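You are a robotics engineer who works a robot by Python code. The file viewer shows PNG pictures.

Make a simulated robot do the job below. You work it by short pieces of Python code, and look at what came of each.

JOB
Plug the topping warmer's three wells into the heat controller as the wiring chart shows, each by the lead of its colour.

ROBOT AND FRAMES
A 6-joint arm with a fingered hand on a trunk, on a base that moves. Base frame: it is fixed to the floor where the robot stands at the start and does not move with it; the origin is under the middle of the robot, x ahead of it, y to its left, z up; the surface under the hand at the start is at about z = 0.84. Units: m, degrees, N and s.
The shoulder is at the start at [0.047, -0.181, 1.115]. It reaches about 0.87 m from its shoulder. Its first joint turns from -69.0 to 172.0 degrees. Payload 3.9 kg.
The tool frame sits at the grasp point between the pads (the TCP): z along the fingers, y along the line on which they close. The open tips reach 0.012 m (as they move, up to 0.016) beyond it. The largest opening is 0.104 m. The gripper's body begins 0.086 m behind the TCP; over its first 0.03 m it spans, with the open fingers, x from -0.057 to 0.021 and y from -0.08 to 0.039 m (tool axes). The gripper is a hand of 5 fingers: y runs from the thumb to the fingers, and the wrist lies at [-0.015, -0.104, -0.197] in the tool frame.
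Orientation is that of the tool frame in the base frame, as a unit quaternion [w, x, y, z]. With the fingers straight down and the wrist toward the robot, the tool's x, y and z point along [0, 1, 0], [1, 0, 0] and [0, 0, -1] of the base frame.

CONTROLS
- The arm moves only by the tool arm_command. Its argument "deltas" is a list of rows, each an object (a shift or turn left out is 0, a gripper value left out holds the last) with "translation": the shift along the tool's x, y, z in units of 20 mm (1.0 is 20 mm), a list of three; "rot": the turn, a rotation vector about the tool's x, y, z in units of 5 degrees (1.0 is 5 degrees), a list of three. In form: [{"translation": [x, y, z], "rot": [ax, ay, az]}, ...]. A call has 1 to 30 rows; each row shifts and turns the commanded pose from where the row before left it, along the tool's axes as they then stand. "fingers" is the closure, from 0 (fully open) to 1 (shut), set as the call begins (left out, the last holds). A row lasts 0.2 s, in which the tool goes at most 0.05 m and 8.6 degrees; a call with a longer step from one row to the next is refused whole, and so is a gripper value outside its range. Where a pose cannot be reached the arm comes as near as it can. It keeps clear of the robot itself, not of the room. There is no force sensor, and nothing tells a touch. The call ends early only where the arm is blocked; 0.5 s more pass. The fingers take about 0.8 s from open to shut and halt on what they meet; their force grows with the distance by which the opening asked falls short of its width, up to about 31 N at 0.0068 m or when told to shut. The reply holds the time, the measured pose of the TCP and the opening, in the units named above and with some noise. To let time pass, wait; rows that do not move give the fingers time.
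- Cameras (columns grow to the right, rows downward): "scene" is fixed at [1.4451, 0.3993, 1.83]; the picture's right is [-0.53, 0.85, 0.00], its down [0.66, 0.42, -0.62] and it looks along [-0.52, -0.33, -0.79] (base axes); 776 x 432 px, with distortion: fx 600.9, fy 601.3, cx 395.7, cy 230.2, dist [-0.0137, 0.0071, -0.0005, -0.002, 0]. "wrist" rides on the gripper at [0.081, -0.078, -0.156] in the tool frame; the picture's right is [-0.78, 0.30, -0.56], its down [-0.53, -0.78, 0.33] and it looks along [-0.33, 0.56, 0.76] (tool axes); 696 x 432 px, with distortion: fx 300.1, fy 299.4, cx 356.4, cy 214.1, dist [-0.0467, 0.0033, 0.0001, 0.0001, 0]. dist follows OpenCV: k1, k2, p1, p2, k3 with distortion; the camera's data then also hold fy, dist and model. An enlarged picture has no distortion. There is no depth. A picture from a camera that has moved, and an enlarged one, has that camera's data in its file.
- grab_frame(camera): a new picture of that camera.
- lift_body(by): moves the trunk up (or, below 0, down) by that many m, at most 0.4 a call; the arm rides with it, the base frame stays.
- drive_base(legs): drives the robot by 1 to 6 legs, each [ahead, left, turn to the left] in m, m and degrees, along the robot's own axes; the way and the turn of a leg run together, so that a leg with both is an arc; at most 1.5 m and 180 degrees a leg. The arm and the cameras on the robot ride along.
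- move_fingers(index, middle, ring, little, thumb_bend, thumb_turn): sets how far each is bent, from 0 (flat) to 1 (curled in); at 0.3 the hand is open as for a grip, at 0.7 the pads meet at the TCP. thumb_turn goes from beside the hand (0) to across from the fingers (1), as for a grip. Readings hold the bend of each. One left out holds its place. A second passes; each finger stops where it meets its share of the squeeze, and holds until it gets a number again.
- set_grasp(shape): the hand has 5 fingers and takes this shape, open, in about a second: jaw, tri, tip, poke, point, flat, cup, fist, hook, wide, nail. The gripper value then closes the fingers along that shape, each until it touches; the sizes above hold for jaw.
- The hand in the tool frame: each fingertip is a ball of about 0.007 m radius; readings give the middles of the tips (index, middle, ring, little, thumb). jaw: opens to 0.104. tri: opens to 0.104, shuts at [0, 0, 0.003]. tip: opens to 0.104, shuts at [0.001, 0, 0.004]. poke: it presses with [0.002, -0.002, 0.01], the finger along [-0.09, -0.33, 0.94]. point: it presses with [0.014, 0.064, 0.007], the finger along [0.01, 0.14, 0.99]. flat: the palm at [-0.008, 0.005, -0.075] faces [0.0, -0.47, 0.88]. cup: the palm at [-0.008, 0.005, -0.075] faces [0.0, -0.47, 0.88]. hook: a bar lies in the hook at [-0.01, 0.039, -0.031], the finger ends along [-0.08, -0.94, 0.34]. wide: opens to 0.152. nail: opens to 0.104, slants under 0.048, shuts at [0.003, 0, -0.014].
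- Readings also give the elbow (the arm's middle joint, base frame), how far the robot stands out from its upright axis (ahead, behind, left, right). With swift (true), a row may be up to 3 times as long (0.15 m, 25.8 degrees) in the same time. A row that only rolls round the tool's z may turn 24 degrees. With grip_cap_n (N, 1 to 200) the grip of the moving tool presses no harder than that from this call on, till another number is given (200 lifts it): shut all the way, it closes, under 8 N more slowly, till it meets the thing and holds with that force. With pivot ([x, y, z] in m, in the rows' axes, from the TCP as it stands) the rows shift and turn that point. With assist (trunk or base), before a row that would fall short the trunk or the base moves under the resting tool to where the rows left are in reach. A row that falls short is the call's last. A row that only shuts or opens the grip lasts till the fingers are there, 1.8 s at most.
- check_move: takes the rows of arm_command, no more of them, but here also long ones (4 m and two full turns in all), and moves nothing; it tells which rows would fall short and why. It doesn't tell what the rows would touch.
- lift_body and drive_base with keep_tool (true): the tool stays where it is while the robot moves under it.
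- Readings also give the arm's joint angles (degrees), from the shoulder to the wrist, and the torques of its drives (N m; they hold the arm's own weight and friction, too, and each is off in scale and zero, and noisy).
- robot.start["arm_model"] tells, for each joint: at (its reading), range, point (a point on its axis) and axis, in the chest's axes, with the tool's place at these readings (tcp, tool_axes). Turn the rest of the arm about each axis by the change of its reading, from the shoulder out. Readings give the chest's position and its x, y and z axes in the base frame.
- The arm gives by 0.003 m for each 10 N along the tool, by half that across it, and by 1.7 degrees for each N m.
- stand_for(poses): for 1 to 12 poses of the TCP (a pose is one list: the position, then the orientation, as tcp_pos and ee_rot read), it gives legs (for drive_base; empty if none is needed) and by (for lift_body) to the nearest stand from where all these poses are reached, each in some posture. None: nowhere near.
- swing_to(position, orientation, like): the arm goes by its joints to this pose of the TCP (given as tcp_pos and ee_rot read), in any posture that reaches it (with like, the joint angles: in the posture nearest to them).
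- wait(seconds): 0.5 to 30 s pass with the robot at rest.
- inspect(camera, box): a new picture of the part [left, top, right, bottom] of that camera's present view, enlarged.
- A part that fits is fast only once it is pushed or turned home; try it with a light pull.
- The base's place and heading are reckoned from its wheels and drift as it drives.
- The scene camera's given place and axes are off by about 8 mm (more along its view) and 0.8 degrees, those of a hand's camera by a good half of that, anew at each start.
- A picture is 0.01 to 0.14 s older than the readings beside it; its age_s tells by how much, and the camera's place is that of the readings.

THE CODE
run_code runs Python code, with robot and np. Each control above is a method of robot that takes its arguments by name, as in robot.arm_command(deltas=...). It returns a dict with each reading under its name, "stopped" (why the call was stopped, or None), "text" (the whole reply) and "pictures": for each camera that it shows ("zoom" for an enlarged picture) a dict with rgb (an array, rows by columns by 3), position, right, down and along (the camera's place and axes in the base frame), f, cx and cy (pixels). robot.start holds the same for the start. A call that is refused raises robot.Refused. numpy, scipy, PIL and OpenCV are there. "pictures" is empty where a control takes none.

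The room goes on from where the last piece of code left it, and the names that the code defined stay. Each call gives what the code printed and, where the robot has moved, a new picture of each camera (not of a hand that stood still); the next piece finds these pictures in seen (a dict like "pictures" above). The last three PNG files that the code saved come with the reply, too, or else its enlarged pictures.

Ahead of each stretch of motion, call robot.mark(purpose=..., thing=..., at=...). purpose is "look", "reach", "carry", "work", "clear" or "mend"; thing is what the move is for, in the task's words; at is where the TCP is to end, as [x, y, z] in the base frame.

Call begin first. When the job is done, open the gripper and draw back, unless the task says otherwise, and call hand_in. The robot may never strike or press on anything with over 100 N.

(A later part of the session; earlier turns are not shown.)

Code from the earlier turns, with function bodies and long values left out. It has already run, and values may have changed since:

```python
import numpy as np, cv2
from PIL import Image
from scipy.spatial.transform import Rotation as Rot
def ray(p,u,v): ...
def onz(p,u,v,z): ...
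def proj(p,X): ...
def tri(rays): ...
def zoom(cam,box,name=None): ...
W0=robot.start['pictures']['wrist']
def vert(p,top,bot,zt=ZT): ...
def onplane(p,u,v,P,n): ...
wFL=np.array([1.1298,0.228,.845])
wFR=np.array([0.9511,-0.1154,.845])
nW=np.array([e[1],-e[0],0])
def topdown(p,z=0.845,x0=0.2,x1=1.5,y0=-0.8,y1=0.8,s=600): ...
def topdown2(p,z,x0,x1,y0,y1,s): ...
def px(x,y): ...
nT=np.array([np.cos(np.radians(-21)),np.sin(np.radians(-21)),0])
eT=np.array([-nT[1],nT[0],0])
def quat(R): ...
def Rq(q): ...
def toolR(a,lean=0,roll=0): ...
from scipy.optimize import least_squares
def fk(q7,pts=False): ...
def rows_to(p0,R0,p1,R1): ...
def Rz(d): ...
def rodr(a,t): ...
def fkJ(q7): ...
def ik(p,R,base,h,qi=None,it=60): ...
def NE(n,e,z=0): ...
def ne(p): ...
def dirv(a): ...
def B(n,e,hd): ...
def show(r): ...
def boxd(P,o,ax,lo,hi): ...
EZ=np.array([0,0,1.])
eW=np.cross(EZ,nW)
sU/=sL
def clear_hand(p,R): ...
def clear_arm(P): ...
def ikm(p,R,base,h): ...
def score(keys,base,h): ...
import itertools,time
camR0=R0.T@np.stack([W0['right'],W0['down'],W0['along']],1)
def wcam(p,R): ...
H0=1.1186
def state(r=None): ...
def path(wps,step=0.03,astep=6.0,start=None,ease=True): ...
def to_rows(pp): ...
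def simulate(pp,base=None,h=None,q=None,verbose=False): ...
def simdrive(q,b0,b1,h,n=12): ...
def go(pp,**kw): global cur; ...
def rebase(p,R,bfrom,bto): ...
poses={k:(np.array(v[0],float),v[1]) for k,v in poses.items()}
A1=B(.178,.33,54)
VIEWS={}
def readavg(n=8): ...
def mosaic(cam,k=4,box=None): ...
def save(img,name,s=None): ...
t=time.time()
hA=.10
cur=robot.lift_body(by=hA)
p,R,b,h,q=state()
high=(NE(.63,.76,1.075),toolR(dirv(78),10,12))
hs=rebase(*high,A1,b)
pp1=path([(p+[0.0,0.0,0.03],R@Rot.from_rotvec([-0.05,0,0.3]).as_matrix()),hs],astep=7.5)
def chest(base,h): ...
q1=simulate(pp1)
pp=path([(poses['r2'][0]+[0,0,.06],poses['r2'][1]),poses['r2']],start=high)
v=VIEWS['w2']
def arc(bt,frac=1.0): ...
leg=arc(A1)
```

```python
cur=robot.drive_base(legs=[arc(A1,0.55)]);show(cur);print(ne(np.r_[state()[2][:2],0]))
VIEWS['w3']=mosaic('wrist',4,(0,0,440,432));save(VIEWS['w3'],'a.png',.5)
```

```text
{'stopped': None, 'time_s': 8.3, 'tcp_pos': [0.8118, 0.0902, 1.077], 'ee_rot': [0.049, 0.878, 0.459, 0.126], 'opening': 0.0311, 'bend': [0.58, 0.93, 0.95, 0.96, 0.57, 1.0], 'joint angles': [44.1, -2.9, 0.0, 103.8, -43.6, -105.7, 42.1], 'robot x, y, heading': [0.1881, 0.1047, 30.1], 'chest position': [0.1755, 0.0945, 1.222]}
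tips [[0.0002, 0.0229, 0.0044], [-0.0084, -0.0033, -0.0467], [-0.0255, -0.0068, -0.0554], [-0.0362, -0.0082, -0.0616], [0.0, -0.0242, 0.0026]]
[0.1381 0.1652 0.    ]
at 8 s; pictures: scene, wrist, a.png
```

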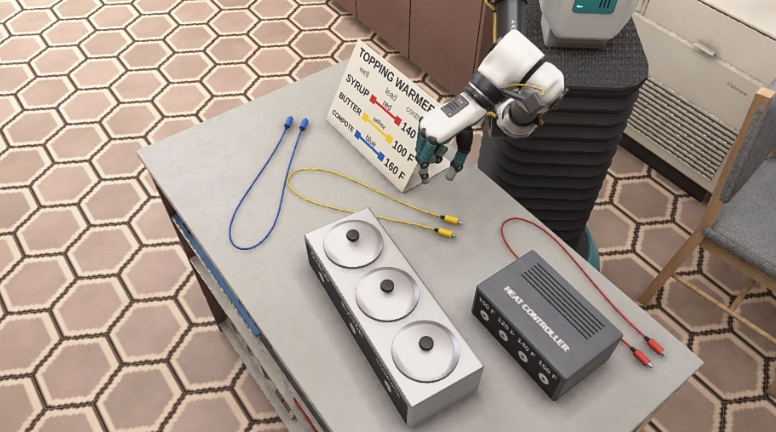

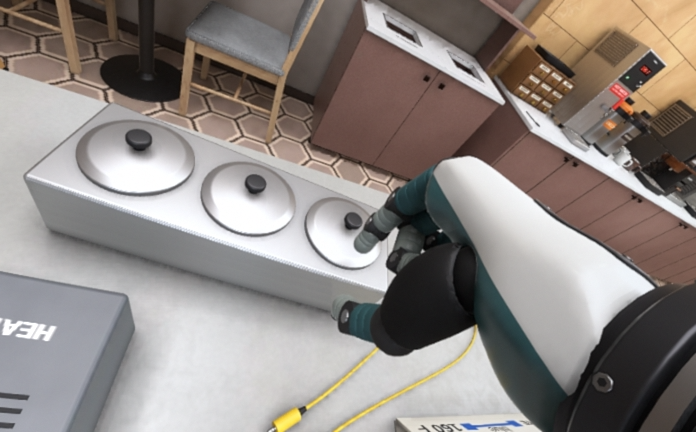

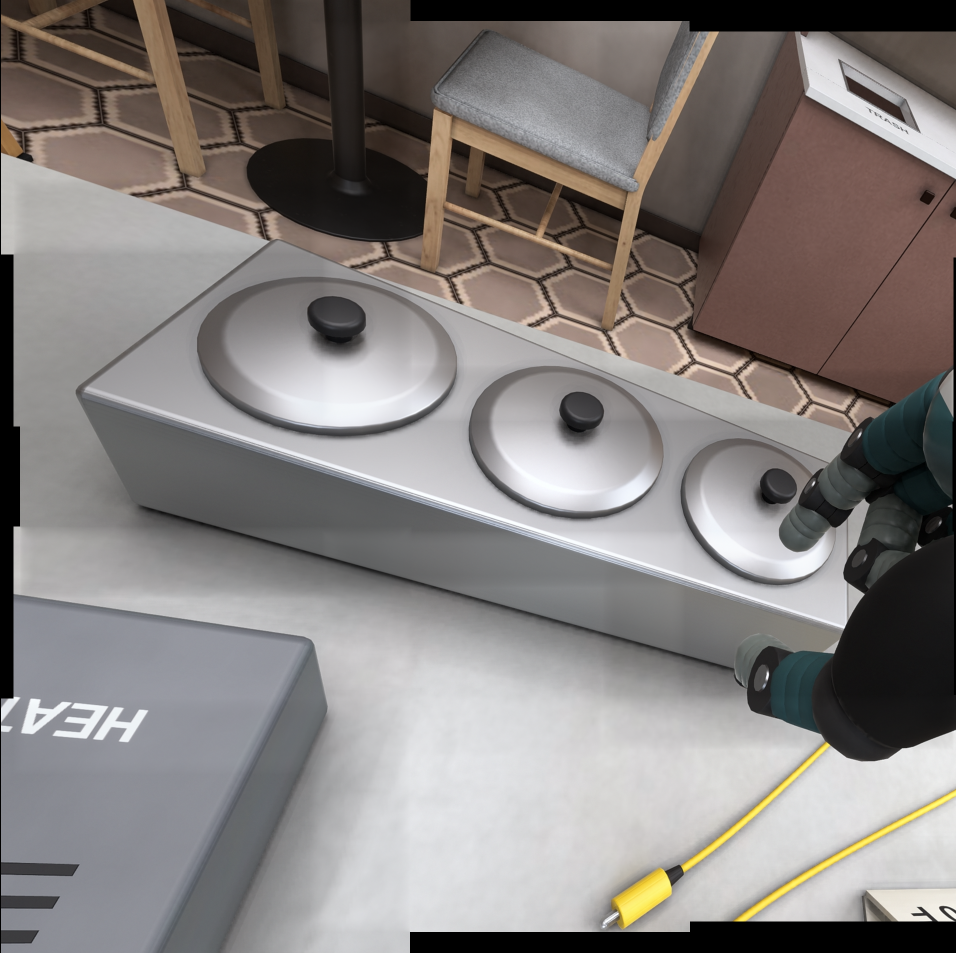

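```python
VIEWS['s3']=mosaic('scene',6,(400,40,570,200))
cur=robot.drive_base(legs=[arc(A1)]);show(cur);print(ne(np.r_[state()[2][:2],0]))
VIEWS['w4']=mosaic('wrist',4,(0,0,440,432));save(VIEWS['s3'],'b.png',.8);save(VIEWS['w4'],'a.png',.5)
```

```text
{'stopped': None, 'time_s': 10.5, 'tcp_pos': [0.8619, 0.4873, 1.0779], 'ee_rot': [0.021, 0.763, 0.632, 0.134], 'opening': 0.0311, 'bend': [0.58, 0.93, 0.95, 0.96, 0.57, 1.0], 'joint angles': [44.1, -3.0, 0.0, 103.7, -43.6, -105.6, 42.1], 'robot x, y, heading': [0.2893, 0.246, 53.9], 'chest position': [0.2802, 0.232, 1.22]}
tips [[0.0002, 0.0229, 0.0044], [-0.0084, -0.0033, -0.0467], [-0.0255, -0.0068, -0.0554], [-0.0362, -0.0082, -0.0616], [0.0, -0.0242, 0.0026]]
[0.1819 0.3333 0.    ]
at 11 s; pictures: scene, wrist, b.png, a.png
```

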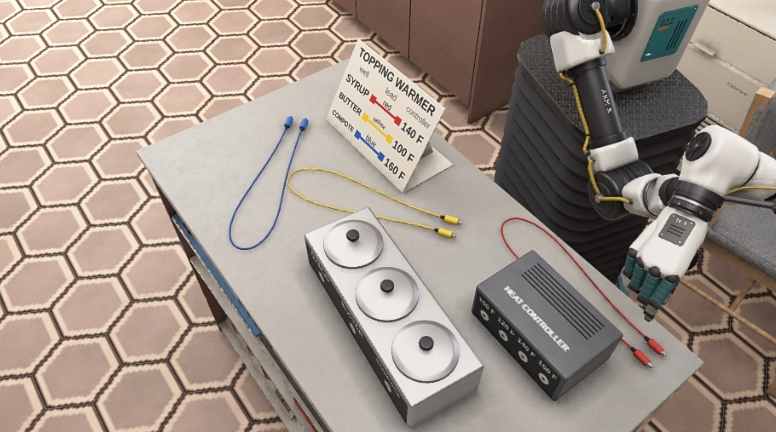

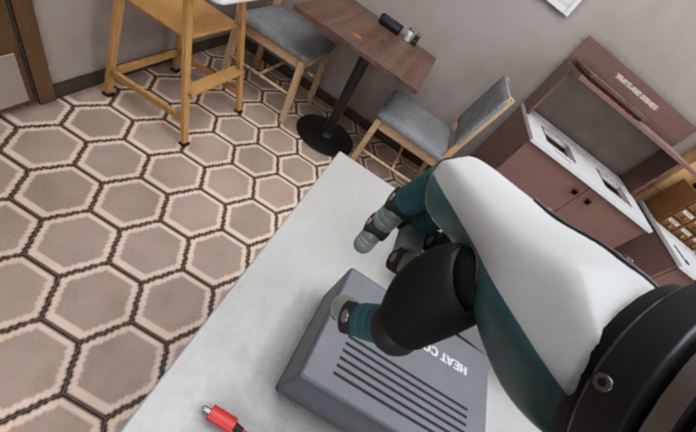

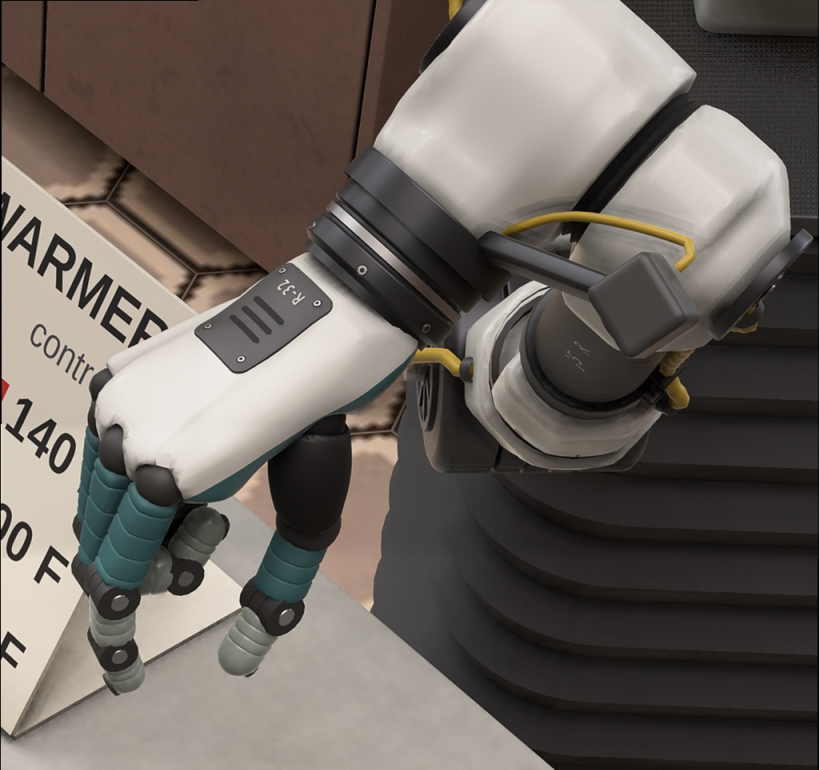

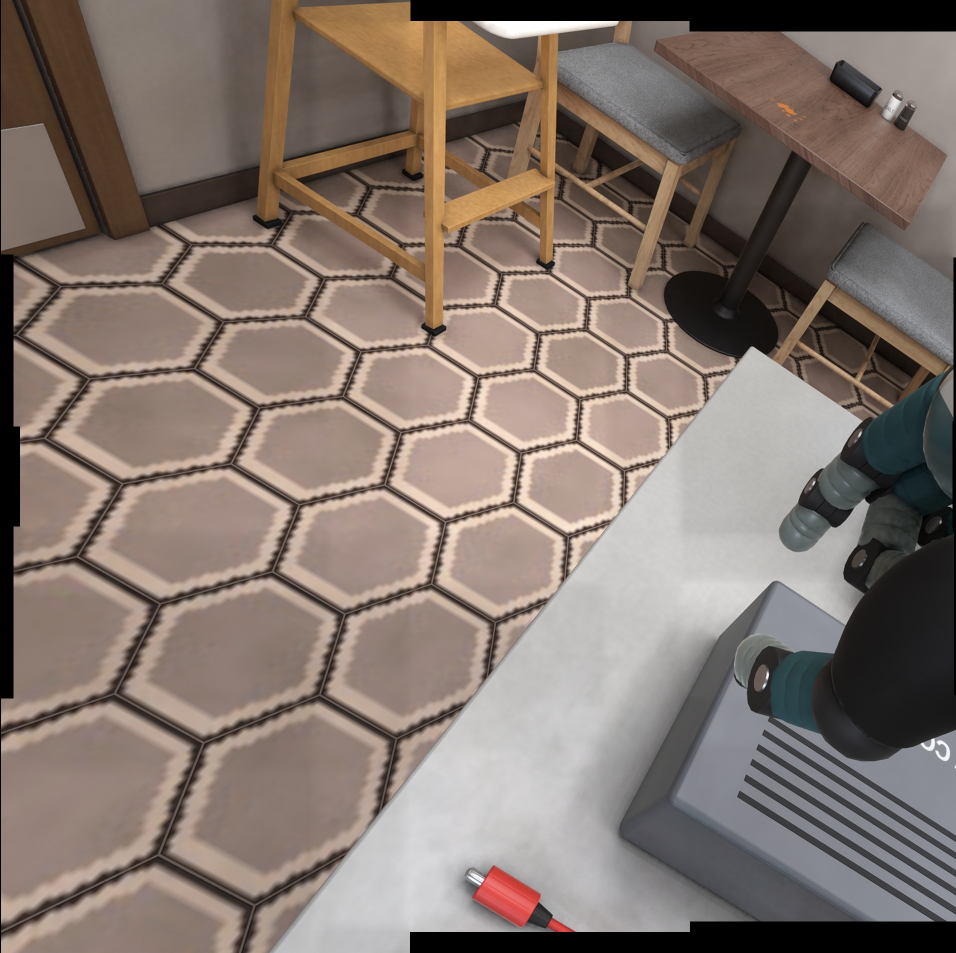

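```python
VIEWS['w4b']=mosaic('wrist',4,(260,290,540,432));VIEWS['s4']=mosaic('scene',6,(600,120,776,340))
def camR(v): return np.stack([v['right'],v['down'],v['along']],1)
for k in('w0','w1','w2','w3','w4'):
    v=VIEWS[k];r=v['reading'];R=Rq(r['ee_rot']);print(k,R.T@(v['position']-r['tcp_pos']),np.degrees(Rot.from_matrix(camR0.T@R.T@camR(v)).as_rotvec()),v['rgb'].shape,v['f'])
def rect(v,O,ax,ay,w,h,s):
    # patch on a plane: columns along ax, rows along ay, centred at O, s px per m
    W=int(w*s);H=int(h*s);u=(np.arange(W)-(W-1)/2)/s;t=(np.arange(H)-(H-1)/2)/s
    P=O+u[None,:,None]*ax+t[:,None,None]*ay;Q=P-v['position'];d=np.maximum(Q@v['along'],1e-3)
    U=(v['cx']+v['f']*(Q@v['right'])/d).astype(np.float32);V=(v['cy']+v['f']*(Q@v['down'])/d).astype(np.float32)
    return cv2.remap(v['rgb'],U,V,cv2.INTER_CUBIC)
O=NE(.68,.62,.937)
save(np.vstack([rect(VIEWS[k],O,eT,nT,.26,.16,2500) for k in('s0','w3','w4b')]),'a.png')
O=NE(.617,.045,.94)
save(np.vstack([rect(VIEWS[k],O,eT,-sU,.33,.23,1500) for k in('s0','w1','w2')]),'b.png')
```

```text
w0 [ 0.0819 -0.0773 -0.1556] [-0.0079  0.079  -0.0103] (1429, 1435, 3) 900.3000000000001
w1 [ 0.0821 -0.0757 -0.1548] [ 0.0751 -0.0087 -0.0349] (1319, 1434, 3) 900.3000000000001
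w2 [ 0.0825 -0.0782 -0.1541] [-0.2032 -0.0247 -0.2625] (1429, 1435, 3) 900.3000000000001
w3 [ 0.0807 -0.0768 -0.1566] [-0.0182 -0.0969 -0.2042] (1906, 1913, 3) 1200.4
w4 [ 0.0829 -0.0759 -0.1552] [-0.0677 -0.0314 -0.1622] (1906, 1913, 3) 1200.4
at 11 s; pictures: a.png, b.png
```

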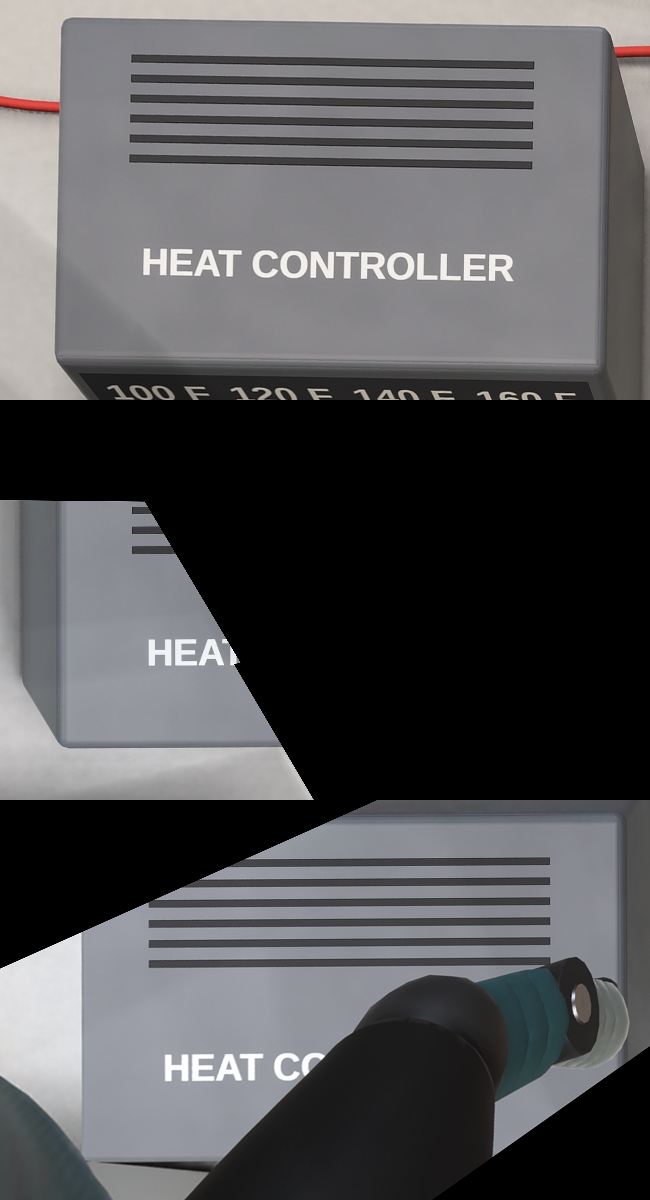

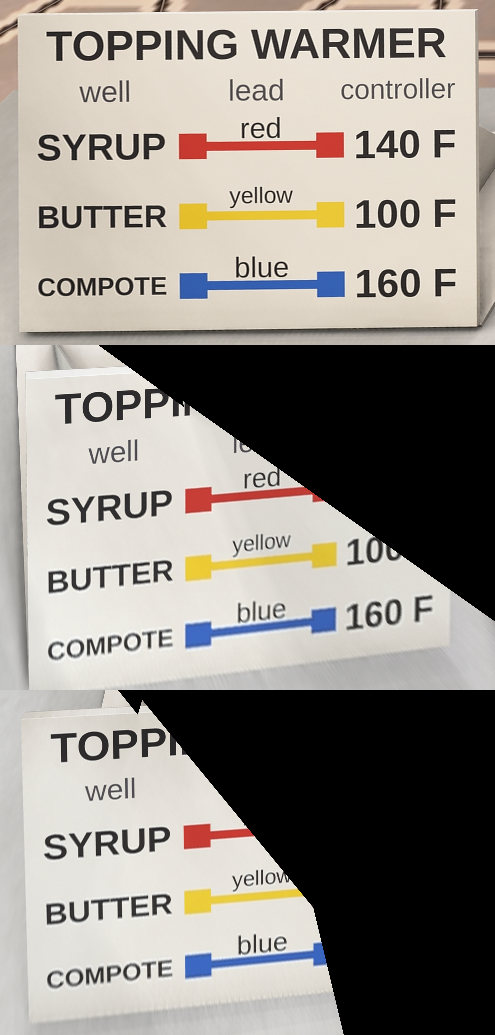

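```python
from scipy.sparse import lil_matrix
g=lambda im:cv2.cvtColor(im,cv2.COLOR_RGB2GRAY).astype(np.float32)
a_=g(W0['rgb'])[150:300,100:340];b_=g(VIEWS['w0']['full']['rgb'])[150:300,100:340]
print('true shift px',cv2.phaseCorrelate(a_,b_,cv2.createHanningWindow((240,150),cv2.CV_32F)),'by poses',proj(VIEWS['w0']['full'],[.6,-.33,.87])-proj(W0,[.6,-.33,.87]))
for k in('w2','w3','w4'):
    v=VIEWS[k];bb=v['reading']['robot x, y, heading'];print(Rz(-bb[2])@(v['position']-[bb[0],bb[1],0]),Rz(-bb[2])@(np.array(v['reading']['tcp_pos'])-[bb[0],bb[1],0]))
STAND={'w0':0,'w1':0,'w2':0,'w3':1,'w4':2}
OB={}   # (view,point)->(uv,sigma px)
PTS={};PL={}
PAR=dict(scene=np.zeros(6),mount=np.zeros(6),stand={},noise={})
def rv(w): return cv2.Rodrigues(np.array(w,float))[0]
def key(name): return name.rstrip('abcdefgh') if name[1].isdigit() else name
def standT(s,PAR):
    d=PAR['stand'].get(s,np.zeros(6));c=np.array([.9,.3,.9]);M=rv(d[3:]);return M,c-M@c+d[:3]
def pose_of(name,PAR):
    v=VIEWS[name];k=key(name);p=np.array(v['position']);R=camR(v);U,_,Vt=np.linalg.svd(R);R=U@Vt
    if name[0]=='s': d=PAR['scene'];return p+d[:3],R@rv(d[3:])
    d=PAR['mount']+PAR['noise'].get(k,np.zeros(6));p=p+R@d[:3];R=R@rv(d[3:])
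    M,t=standT(STAND[k],PAR);return M@p+t,M@R
def V(name):
    p,R=pose_of(name,PAR);v=dict(VIEWS[name]);v.update(position=p,right=R[:,0],down=R[:,1],along=R[:,2]);return v
def pj(v,X):
    Q=np.atleast_2d(X)-v['position'];d=Q@v['along'];return np.stack([v['cx']+v['f']*(Q@v['right'])/d,v['cy']+v['f']*(Q@v['down'])/d],1)
def define(plane,ref,O,ax,ay,w,h,s,n=60,mind=.008,ql=.1):
    v=V(ref);I=g(rect(v,O,ax,ay,w,h,s));c=cv2.goodFeaturesToTrack(cv2.GaussianBlur(I,(0,0),2),n,ql,mind*s,blockSize=9)[:,0]
    H,W=I.shape;X=O+((c[:,0]-(W-1)/2)/s)[:,None]*ax+((c[:,1]-(H-1)/2)/s)[:,None]*ay;names=[]
    for i,(x,uv) in enumerate(zip(X,pj(v,X))):
        nm=f'{plane}{i}';PTS[nm]=x;OB[(ref,nm)]=(uv,.4);names.append(nm)
    PL[plane]=dict(ref=ref,names=names,ax=ax,ay=ay,s=s)
def match(plane,name,search=.012,half=.007,thr=.9,sig=.6):
    pl=PL[plane];s=pl['s'];vr=V(pl['ref']);v=V(name);nrm=np.cross(pl['ax'],pl['ay']);got=[]
    for nm in pl['names']:
        OB.pop((name,nm),None)
        X=onplane(vr,*OB[(pl['ref'],nm)][0],PTS[nm],nrm);uv=pj(v,X)[0]
        if (X-v['position'])@v['along']<.02 or not(0<uv[0]<v['rgb'].shape[1] and 0<uv[1]<v['rgb'].shape[0]):continue
        n1=int(2*half*s)//2*2+1;n2=n1+2*int(search*s)
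        T=cv2.GaussianBlur(g(rect(vr,X,pl['ax'],pl['ay'],(n1+.1)/s,(n1+.1)/s,s)),(0,0),1);I=cv2.GaussianBlur(g(rect(v,X,pl['ax'],pl['ay'],(n2+.1)/s,(n2+.1)/s,s)),(0,0),1)
        C=cv2.matchTemplate(I,T,cv2.TM_CCOEFF_NORMED);j,i=np.unravel_index(C.argmax(),C.shape)
        if C[j,i]<thr or not(0<i<C.shape[1]-1 and 0<j<C.shape[0]-1):continue
        dx=.5*(C[j,i-1]-C[j,i+1])/(C[j,i-1]-2*C[j,i]+C[j,i+1]);dy=.5*(C[j-1,i]-C[j+1,i])/(C[j-1,i]-2*C[j,i]+C[j+1,i])
        d=np.array([i+dx-(C.shape[1]-1)/2,j+dy-(C.shape[0]-1)/2])/s;got.append((nm,X,d,C[j,i]))
    if not got: print(plane,name,'none');return
    D=np.array([x[2] for x in got]);W=np.array([x[3] for x in got])
    sc=[(W*(np.linalg.norm(D-d,axis=1)<.003)).sum() for d in D];d0=D[int(np.argmax(sc))];n=0
    for nm,X,d,c in got:
        if np.linalg.norm(d-d0)<.0045: OB[(name,nm)]=(pj(v,X+d[0]*pl['ax']+d[1]*pl['ay'])[0],sig);n+=1
    print(plane,name,n,'of',len(got),'shift mm',np.round(d0*1000,1))
define('sg','s0',NE(.617,.045,.94),eT,-sU,.28,.19,1500,n=70,mind=.014)
define('ct','s0',NE(.68,.62,.937)+.003*eT,eT,nT,.18,.108,2500,n=45,mind=.0065,ql=.05)
for k in('w0','w1','w2'):match('sg',k,search=.025,half=.011,thr=.8)
for k in('w3','w4','w4b'):match('ct',k,search=.012,half=.011,thr=.85)
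```

```text
true shift px ((-0.7890739450053417, 0.6211734652340937), 0.9209970821804471) by poses [-0.7381  1.75  ]
[ 0.536  -0.2028  1.2266] [ 0.5325 -0.3251  1.0793]
[ 0.5346 -0.2047  1.2266] [ 0.5323 -0.3253  1.077 ]
[ 0.5365 -0.2     1.2269] [ 0.5323 -0.3205  1.0779]
sg w0 14 of 26 shift mm [ 6.3 12.6]
sg w1 22 of 45 shift mm [ 5.8 10.3]
sg w2 18 of 35 shift mm [4.5 1.2]
ct w3 5 of 5 shift mm [ 1.9 -4. ]
ct w4 3 of 4 shift mm [ 6.6 -9.6]
ct w4b 13 of 15 shift mm [8.6 1.6]
at 11 s; pictures: none, as the robot has not moved
```

```python
HP={}  # points fixed to the hand, in the true wrist camera frame; (scene view, wrist key, point)->(uv,sig)
HOB={};HVIEW={}
FLAT={}  # name -> list of points sharing one height
EXTRA=[]
def solve(verbose=True):
    names=sorted({k[0] for k in OB});keys=sorted(set(STAND)&{key(n) for n in VIEWS});stands=sorted({STAND[k] for k in keys}-{0})
    cnt={}
    for (v,pn) in OB: cnt.setdefault(pn,set()).add('s' if v[0]=='s' else key(v))
    pts=sorted(p for p in cnt if len(cnt[p])>=2);hp=sorted(HP)
    x0=np.concatenate([PAR['scene'],PAR['mount']]+[PAR['stand'].get(s,np.zeros(6)) for s in stands]+[PAR['noise'].get(k,np.zeros(6)) for k in keys]+[PTS[p] for p in pts]+[HP[p] for p in hp])
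    o1=12;o2=o1+6*len(stands);o3=o2+6*len(keys);o4=o3+3*len(pts);pi={p:i for i,p in enumerate(pts)}
    per={n:[(pi[pn],uv,s) for (v,pn),(uv,s) in OB.items() if v==n and pn in pi] for n in names}
    per={n:(np.array([a[0] for a in L]),np.array([a[1] for a in L]),np.array([a[2] for a in L])) for n,L in per.items() if L}
    ct=[pi[p] for p in pts if p.startswith('ct')]
    def unpack(x): return dict(scene=x[:6],mount=x[6:12],stand={s:x[o1+6*i:o1+6*i+6] for i,s in enumerate(stands)},noise={k:x[o2+6*i:o2+6*i+6] for i,k in enumerate(keys)})
    d=np.radians
    def res(x,detail=False):
        P=unpack(x);X=x[o3:o4].reshape(-1,3);out=[];info={}
        for n,(I,uv,s) in per.items():
            p,R=pose_of(n,P);Q=(X[I]-p)@R;v=VIEWS[n];e=np.stack([v['cx']+v['f']*Q[:,0]/Q[:,2],v['cy']+v['f']*Q[:,1]/Q[:,2]],1)-uv
            e2=e/s[:,None];m=np.linalg.norm(e2,axis=1,keepdims=True);out.append((e2/(1+(m/2)**2)**.25).ravel());info[n]=(len(I),np.round(np.median(np.linalg.norm(e,axis=1)),2),np.round(np.linalg.norm(e,axis=1).max(),1))
        for (sn,wk,pn),(uv,s) in HOB.items():
            pw,Rw=pose_of(wk,P);p,R=pose_of(sn,P);i=hp.index(pn);Q=(pw+Rw@x[o4+3*i:o4+3*i+3]-p)@R;v=VIEWS[sn];e=np.array([v['cx']+v['f']*Q[0]/Q[2],v['cy']+v['f']*Q[1]/Q[2]])-uv
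            out.append(e/s/(1+(np.linalg.norm(e/s)/2)**2)**.25);info.setdefault('hand',[]).append((sn,pn,np.round(e,1).tolist()))
        for i,pn in enumerate(hp): out.append((x[o4+3*i:o4+3*i+3]-HP[pn])/.05)
        out.append(P['scene']/np.r_[[.008]*3,[d(.8)]*3]);out.append(P['mount']/np.r_[[.004]*3,[d(.45)]*3])
        prev=np.zeros(6)
        for s in stands: out.append((P['stand'][s]-prev)/np.r_[.006,.006,.0005,d(.05),d(.05),d(.5)]);prev=P['stand'][s]*[1,1,0,0,0,1]
        for k in keys: out.append(P['noise'][k]/np.r_[[.0007]*3,[d(.12)]*3])
        if ct: out.append((X[ct,2]-X[ct,2].mean())/.0003)
        for fn in EXTRA: out.append(fn(P,{p:X[i] for p,i in pi.items()}))
        return info if detail else np.concatenate(out)
    sol=least_squares(res,x0,x_scale=np.full(len(x0),.001),method='trf',max_nfev=15)
    x=sol.x;PAR.update({k:(v.copy() if isinstance(v,np.ndarray) else {a:b.copy() for a,b in v.items()}) for k,v in unpack(x).items()})
    for p,i in pi.items():PTS[p]=x[o3+3*i:o3+3*i+3].copy()
    for i,p in enumerate(hp):HP[p]=x[o4+3*i:o4+3*i+3].copy()
    if verbose:
        f=lambda a:np.r_[a[:3]*1000,np.degrees(a[3:])].round(2)
        print('cost',round(sol.cost,1),res(x,True));print('scene',f(PAR['scene']),'mount',f(PAR['mount']))
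        print('stands',{s:f(v).tolist() for s,v in list(PAR['stand'].items())[-3:]});print('noise',{s:f(v).tolist() for s,v in list(PAR['noise'].items())[-4:]})
        if ct:print('ctrl top z',np.mean([PTS[pts[i]][2] for i in ct]))
    return sol
for k in list(OB):
    if k[0]=='w4':del OB[k]
t=time.time();solve();print(time.time()-t)
def replane(plane):
    pl=PL[plane];cnt={}
    for (v,pn) in OB: cnt.setdefault(pn,set()).add('s' if v[0]=='s' else key(v))
    X=np.array([PTS[n] for n in pl['names'] if len(cnt[n])>=2]);c=X.mean(0);n=np.linalg.svd(X-c)[2][2]
    if plane=='ct':n=EZ
    ax=pl['ax']-n*(pl['ax']@n);ax/=np.linalg.norm(ax);ay=np.cross(n,ax);ay*=np.sign(ay@pl['ay']);pl['ax']=ax;pl['ay']=ay;vr=V(pl['ref'])
    for nm in pl['names']:PTS[nm]=onplane(vr,*OB[(pl['ref'],nm)][0],c,n)
replane('sg');replane('ct')
for k in('w0','w1','w2'):match('sg',k,search=.004,half=.009,thr=.9)
for k in('w3','w4','w4b'):match('ct',k,search=.003,half=.006,thr=.9)
_=solve()
```

```text
cost 17.4 {'s0': (38, np.float64(0.17), np.float64(0.6)), 'w0': (14, np.float64(0.15), np.float64(0.7)), 'w1': (22, np.float64(0.07), np.float64(0.3)), 'w2': (18, np.float64(0.24), np.float64(0.6)), 'w3': (5, np.float64(0.31), np.float64(0.4)), 'w4b': (13, np.float64(0.11), np.float64(0.4))}
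scene [ 5.06  3.71 -7.75  0.24  0.21 -0.91] mount [ 0.19 -2.1  -1.23 -0.19 -0.19  0.34]
stands {1: [-0.97, -0.87, 0.03, 0.0, 0.0, -0.58], 2: [-5.79, -3.37, -0.03, -0.0, -0.0, -0.31]}
noise {'w1': [0.14, 0.48, 0.05, -0.02, 0.01, -0.04], 'w2': [0.12, -0.13, -0.1, 0.06, -0.0, 0.06], 'w3': [-0.01, -0.07, -0.03, -0.03, 0.02, 0.03], 'w4': [0.0, 0.09, 0.01, 0.01, 0.01, -0.01]}
ctrl top z 0.9363181874952234
5.607203006744385
sg w0 25 of 25 shift mm [0.2 0.4]
sg w1 44 of 44 shift mm [0.1 0.2]
sg w2 33 of 33 shift mm [-0.1  0.3]
ct w3 6 of 6 shift mm [0.1 0. ]
ct w4 7 of 7 shift mm [ 0. -0.]
ct w4b 17 of 17 shift mm [0.1 0. ]
cost 27.6 {'s0': (62, np.float64(0.1), np.float64(1.4)), 'w0': (25, np.float64(0.1), np.float64(0.4)), 'w1': (44, np.float64(0.09), np.float64(0.5)), 'w2': (33, np.float64(0.12), np.float64(5.9)), 'w3': (6, np.float64(0.09), np.float64(0.1)), 'w4': (7, np.float64(0.03), np.float64(0.5)), 'w4b': (17, np.float64(0.11), np.float64(0.3))}
scene [ 5.74  1.86 -8.03  0.23  0.29 -0.9 ] mount [ 0.18 -2.43 -1.29 -0.21 -0.19  0.35]
stands {1: [-1.14, -1.36, 0.05, -0.0, 0.0, -0.29], 2: [-5.41, -4.2, -0.05, -0.0, -0.01, -0.35]}
noise {'w1': [0.24, 0.54, 0.12, -0.0, -0.0, -0.05], 'w2': [0.16, -0.16, -0.17, 0.03, -0.02, 0.08], 'w3': [0.02, -0.1, -0.06, -0.0, 0.0, 0.02], 'w4': [-0.02, 0.12, 0.05, 0.01, 0.01, 0.02]}
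ctrl top z 0.9363849722017813
at 11 s; pictures: none, as the robot has not moved
```

```python
from scipy.spatial import ConvexHull
def cmask(rgb,col):
    I=cv2.GaussianBlur(rgb.astype(np.float32),(0,0),.7);r,g_,b=I[...,0],I[...,1],I[...,2];s=r+g_+b+30
    if col=='red':m=(r-np.maximum(g_,b))/s;return m>.13
    if col=='yellow':m=(np.minimum(r,g_)-b)/s;return m>.10
    m=(b-np.maximum(r,g_))/s;return m>.09
def circ(c,a,r,n=40):
    u=np.cross(a,[0.01,0.02,1]);u/=np.linalg.norm(u);w=np.cross(a,u);t=np.linspace(0,2*np.pi,n,endpoint=False)
    return c+r*(np.cos(t)[:,None]*u+np.sin(t)[:,None]*w)
PR,PLEN,PIN=.008,.028,.009
def bodypts(F,a,r,L):
    ch=.0005
    return np.vstack([circ(F,a,r-ch),circ(F-a*ch,a,r),circ(F-a*(L-ch),a,r),circ(F-a*L,a,r-ch)])
def hull_sd(P2,Q):
    h=ConvexHull(P2).equations;return (Q@h[:,:2].T+h[:,2]).max(1)
def contour(v,col,X,rad=.03):
    c=pj(v,X)[0];R_=int(rad*v['f']/((X-v['position'])@v['along']))+5;x0,y0=max(int(c[0])-R_,0),max(int(c[1])-R_,0)
    m=cmask(v['rgb'][y0:int(c[1])+R_,x0:int(c[0])+R_],col).astype(np.uint8);k=max(3,int(R_/rad*.0052))|1
    core=cv2.morphologyEx(m,cv2.MORPH_OPEN,cv2.getStructuringElement(cv2.MORPH_ELLIPSE,(k,k)))
    n,lab=cv2.connectedComponents(m);n2,l2,stt,cen=cv2.connectedComponentsWithStats(core)
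    i=1+np.argmin(np.linalg.norm(cen[1:]+[x0,y0]-c,axis=1));L=np.bincount(lab[(l2==i)&(lab>0)]).argmax()
    mm=((lab==L)&(cv2.dilate((l2==i).astype(np.uint8),np.ones((k,k),np.uint8))>0)).astype(np.uint8)
    C=max(cv2.findContours(mm,cv2.RETR_EXTERNAL,cv2.CHAIN_APPROX_NONE)[0],key=len)[:,0].astype(float)+[x0,y0]
    return C
def fitplug(views,col,F,a,size=False,z=None,pins=None,prior=None,name=None,sd=.006):
    F=np.array(F,float);a=np.array(a,float);Cs=[contour(v,col,F-a*PLEN/2) for v in views]
    yaw0=np.arctan2(a[1],a[0]);pit0=np.arcsin(a[2])
    def un(x): return x[:3],np.array([np.cos(x[3])*np.cos(x[4]),np.sin(x[3])*np.cos(x[4]),np.sin(x[4])]),x[5],x[6]
    def res(x,c):
        F_,a_,r,L=un(x);out=[];B_=bodypts(F_,a_,r,L)
        for v,C in zip(views,Cs):
            e=hull_sd(pj(v,B_),C)+.5;cc=np.where(e<0,c,2*c);out.append(np.sign(e)*np.sqrt(cc**2*np.log1p((e/cc)**2))/3)
        out.append([(r-PR)/(.003 if size else 1e-6),(L-PLEN)/(.005 if size else 1e-6)]);out.append((F_-F)/sd)
        if z is not None: out.append([(F_[2]-z)/.0003,x[4]/.01])
        for i,uv in (pins or {}).items(): out.append((pj(views[i],F_+a_*PIN)[0]-uv)/1.0)
        return np.concatenate(out)
    x=np.r_[F,yaw0,pit0,PR,PLEN]
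    for c in(30,6,2,1.): x=least_squares(res,x,args=(c,),x_scale=[.001]*3+[.03,.03,.001,.001]).x
    F_,a_,r,L=un(x)
    if name: save(np.hstack([overlay(v,F_,a_,r,L,C) for v,C in zip(views,Cs)]),name)
    print(col,'front',F_,'ne',ne(F_),'yaw %.1f pitch %.1f r %.4f L %.4f'%(np.degrees(x[3]),np.degrees(x[4]),r,L))
    return F_,a_
def overlay(v,F,a,r=None,L=None,C=None,rad=.03,size=500,extra=()):
    r=r or PR;L=L or PLEN;X=F-a*.008;c=pj(v,X)[0];R_=rad*v['f']/((X-v['position'])@v['along']);s=size/2/R_
    M=np.array([[s,0,size/2-s*c[0]],[0,s,size/2-s*c[1]]]);I=cv2.warpAffine(v['rgb'],M,(size,size),flags=cv2.INTER_CUBIC)
    T=lambda P:np.round((P@M[:,:2].T+M[:,2])*16).astype(np.int32)
    for P in(bodypts(F,a,r,L),np.vstack([circ(F,a,.0025),circ(F+a*(PIN-.0015),a,.0025),circ(F+a*PIN,a,.0014)])):
        P=pj(v,P);cv2.polylines(I,[T(P[ConvexHull(P).vertices])],True,(0,255,0),1,cv2.LINE_AA,4)
    for X in extra: cv2.circle(I,tuple(T(pj(v,X))[0].tolist()),40,(255,0,255),1,cv2.LINE_AA,4)
    return I
Fb1=fitplug([V(k) for k in('s0','w0','w1','w2')],'blue',[0.6373,-0.4059,0.853],dirv(202),size=True,name='a.png')
Fr2=fitplug([V(k) for k in('s0','w4')],'red',[0.8087,0.5268,0.853],dirv(68),size=True,name='b.png')
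Fy2=fitplug([V(k) for k in('s0','w3')],'yellow',[0.7414,0.0936,0.853],dirv(100),size=True,name='c.png')
```

```text
blue front [ 0.641  -0.4047  0.8491] ne [ 0.7435 -0.1481  0.8491] yaw -158.2 pitch -0.1 r 0.0074 L 0.0283
red front [0.8001 0.5321 0.8488] ne [0.5563 0.7835 0.8488] yaw 68.1 pitch -0.2 r 0.0074 L 0.0284
yellow front [0.7381 0.0967 0.8472] ne [0.6544 0.3548 0.8472] yaw 100.0 pitch 0.1 r 0.0075 L 0.0285
at 11 s; pictures: a.png, b.png, c.png
```

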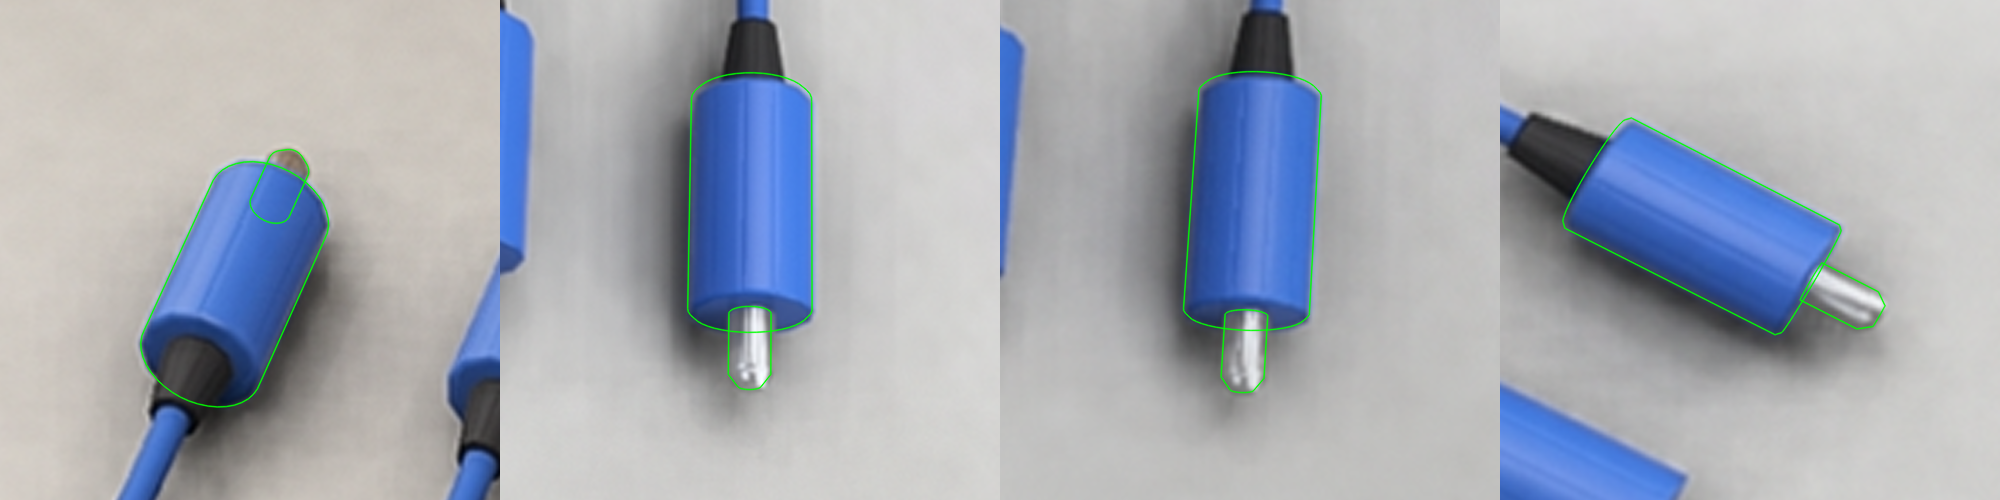

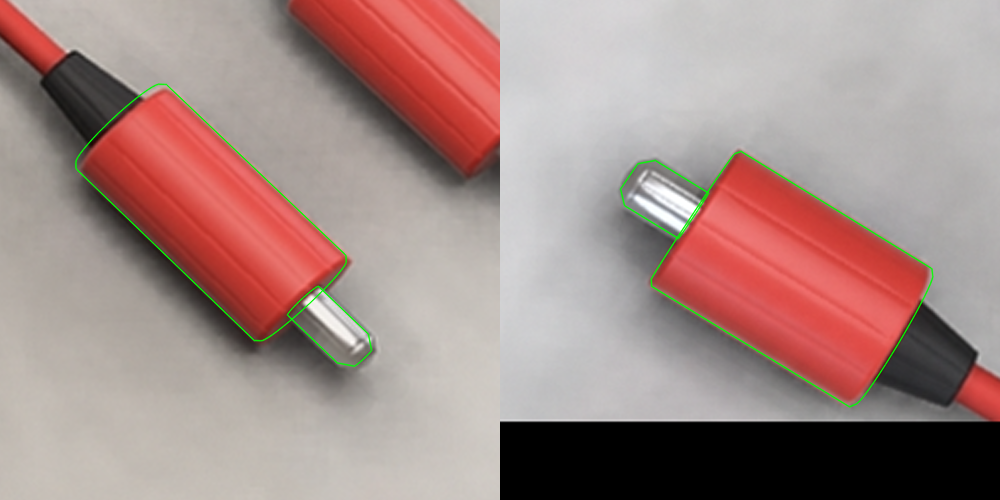

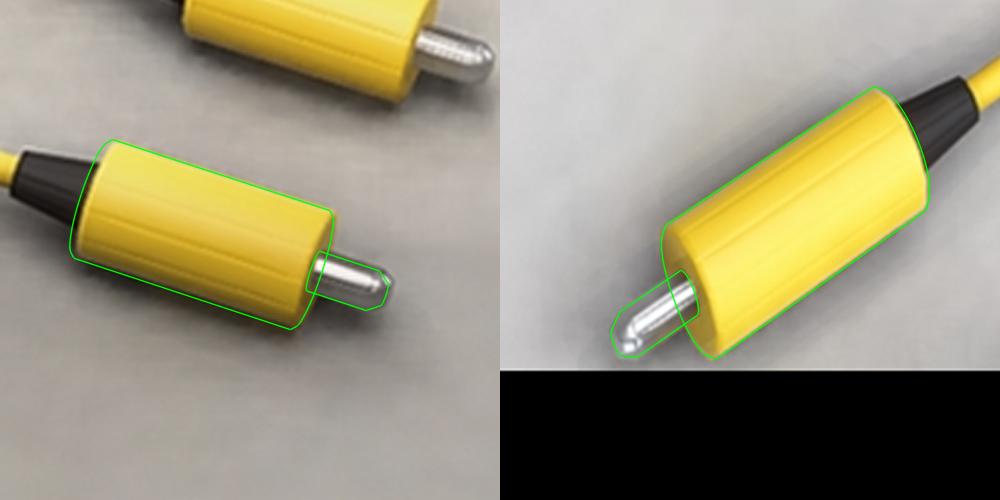

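```python
PR,PLEN,PIN=.0074,.0282,.0094
MR=Rot.from_matrix([Rq(VIEWS[k]['reading']['ee_rot']).T@camR(VIEWS[k]) for k in('w0','w1','w2','w3','w4')]).mean().as_matrix();MP=np.array([0.0814,-0.0776,-0.1557])
def tool_of(k):
    P=dict(PAR);P['mount']=np.zeros(6);p,R=pose_of(k,P);Rt=R@MR.T;return p-Rt@MP,Rt
def tipover(sn,wk,size=500):
    v=V(sn);p,R=tool_of(wk);T=np.array(VIEWS[wk]['reading']['fingertips'])[[0,4]]@R.T+p;X=T.mean(0)
    c=pj(v,X)[0];R_=.04*v['f']/((X-v['position'])@v['along']);s=size/2/R_
    M=np.array([[s,0,size/2-s*c[0]],[0,s,size/2-s*c[1]]]);I=cv2.warpAffine(v['rgb'],M,(size,size),flags=cv2.INTER_CUBIC)
    for t in T:
        d=t-v['position'];P=pj(v,circ(t,d/np.linalg.norm(d),.007));cv2.polylines(I,[np.round((P@M[:,:2].T+M[:,2])*16).astype(np.int32)],True,(0,255,0),1,cv2.LINE_AA,4)
    return I
save(np.hstack([tipover('w4','w4'),tipover('s3','w3'),tipover('s4','w4')]),'a.png')
for k in('w2','w3','w4'):print(tool_of(k)[0],VIEWS[k]['reading']['tcp_pos'])
```

```text
[ 0.5345 -0.3237  1.0779] [0.5337, -0.3248, 1.0793]
[0.8098 0.0885 1.078 ] [0.8118, 0.0902, 1.077]
[0.8595 0.4844 1.0779] [0.8619, 0.4873, 1.0779]
at 11 s; pictures: a.png
```

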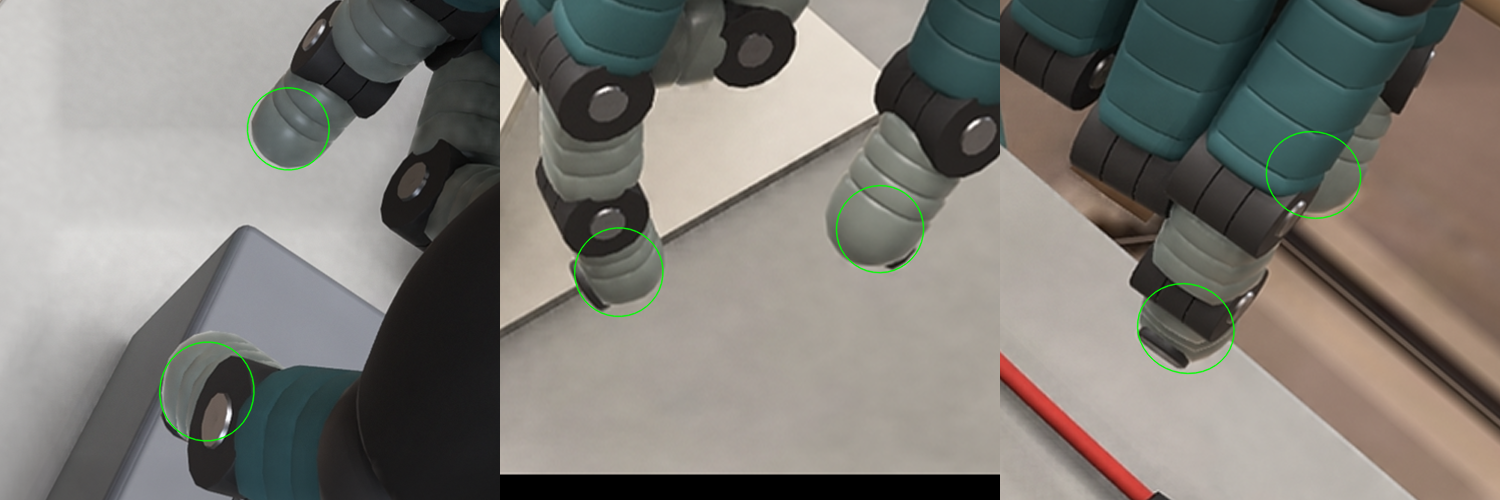

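```python
def grid(I,s,step=.02):
    I=I.copy();H,W=I.shape[:2]
    for k in range(-20,21):
        x=int(round((W-1)/2+k*step*s));y=int(round((H-1)/2+k*step*s))
        if 0<=x<W:I[::4,x]=(0,255,0) if k else (255,0,0)
        if 0<=y<H:I[y,::4]=(0,255,0) if k else (255,0,0)
    return I
O=(wFR+wFL)/2-.069*nW;O[2]=.9364
save(np.vstack([grid(rect(V(k),O,eW,nW,.44,.19,2500),2500) for k in('s0','w3')]),'a.png');print(O)
O2=NE(.68,.62,.9364)
save(np.vstack([grid(rect(V(k),O2,eT,nT,.28,.19,2500),2500) for k in('s0','w3')]),'b.png')
```

```text
[0.9792 0.0882 0.9364]
at 11 s; pictures: a.png, b.png
```

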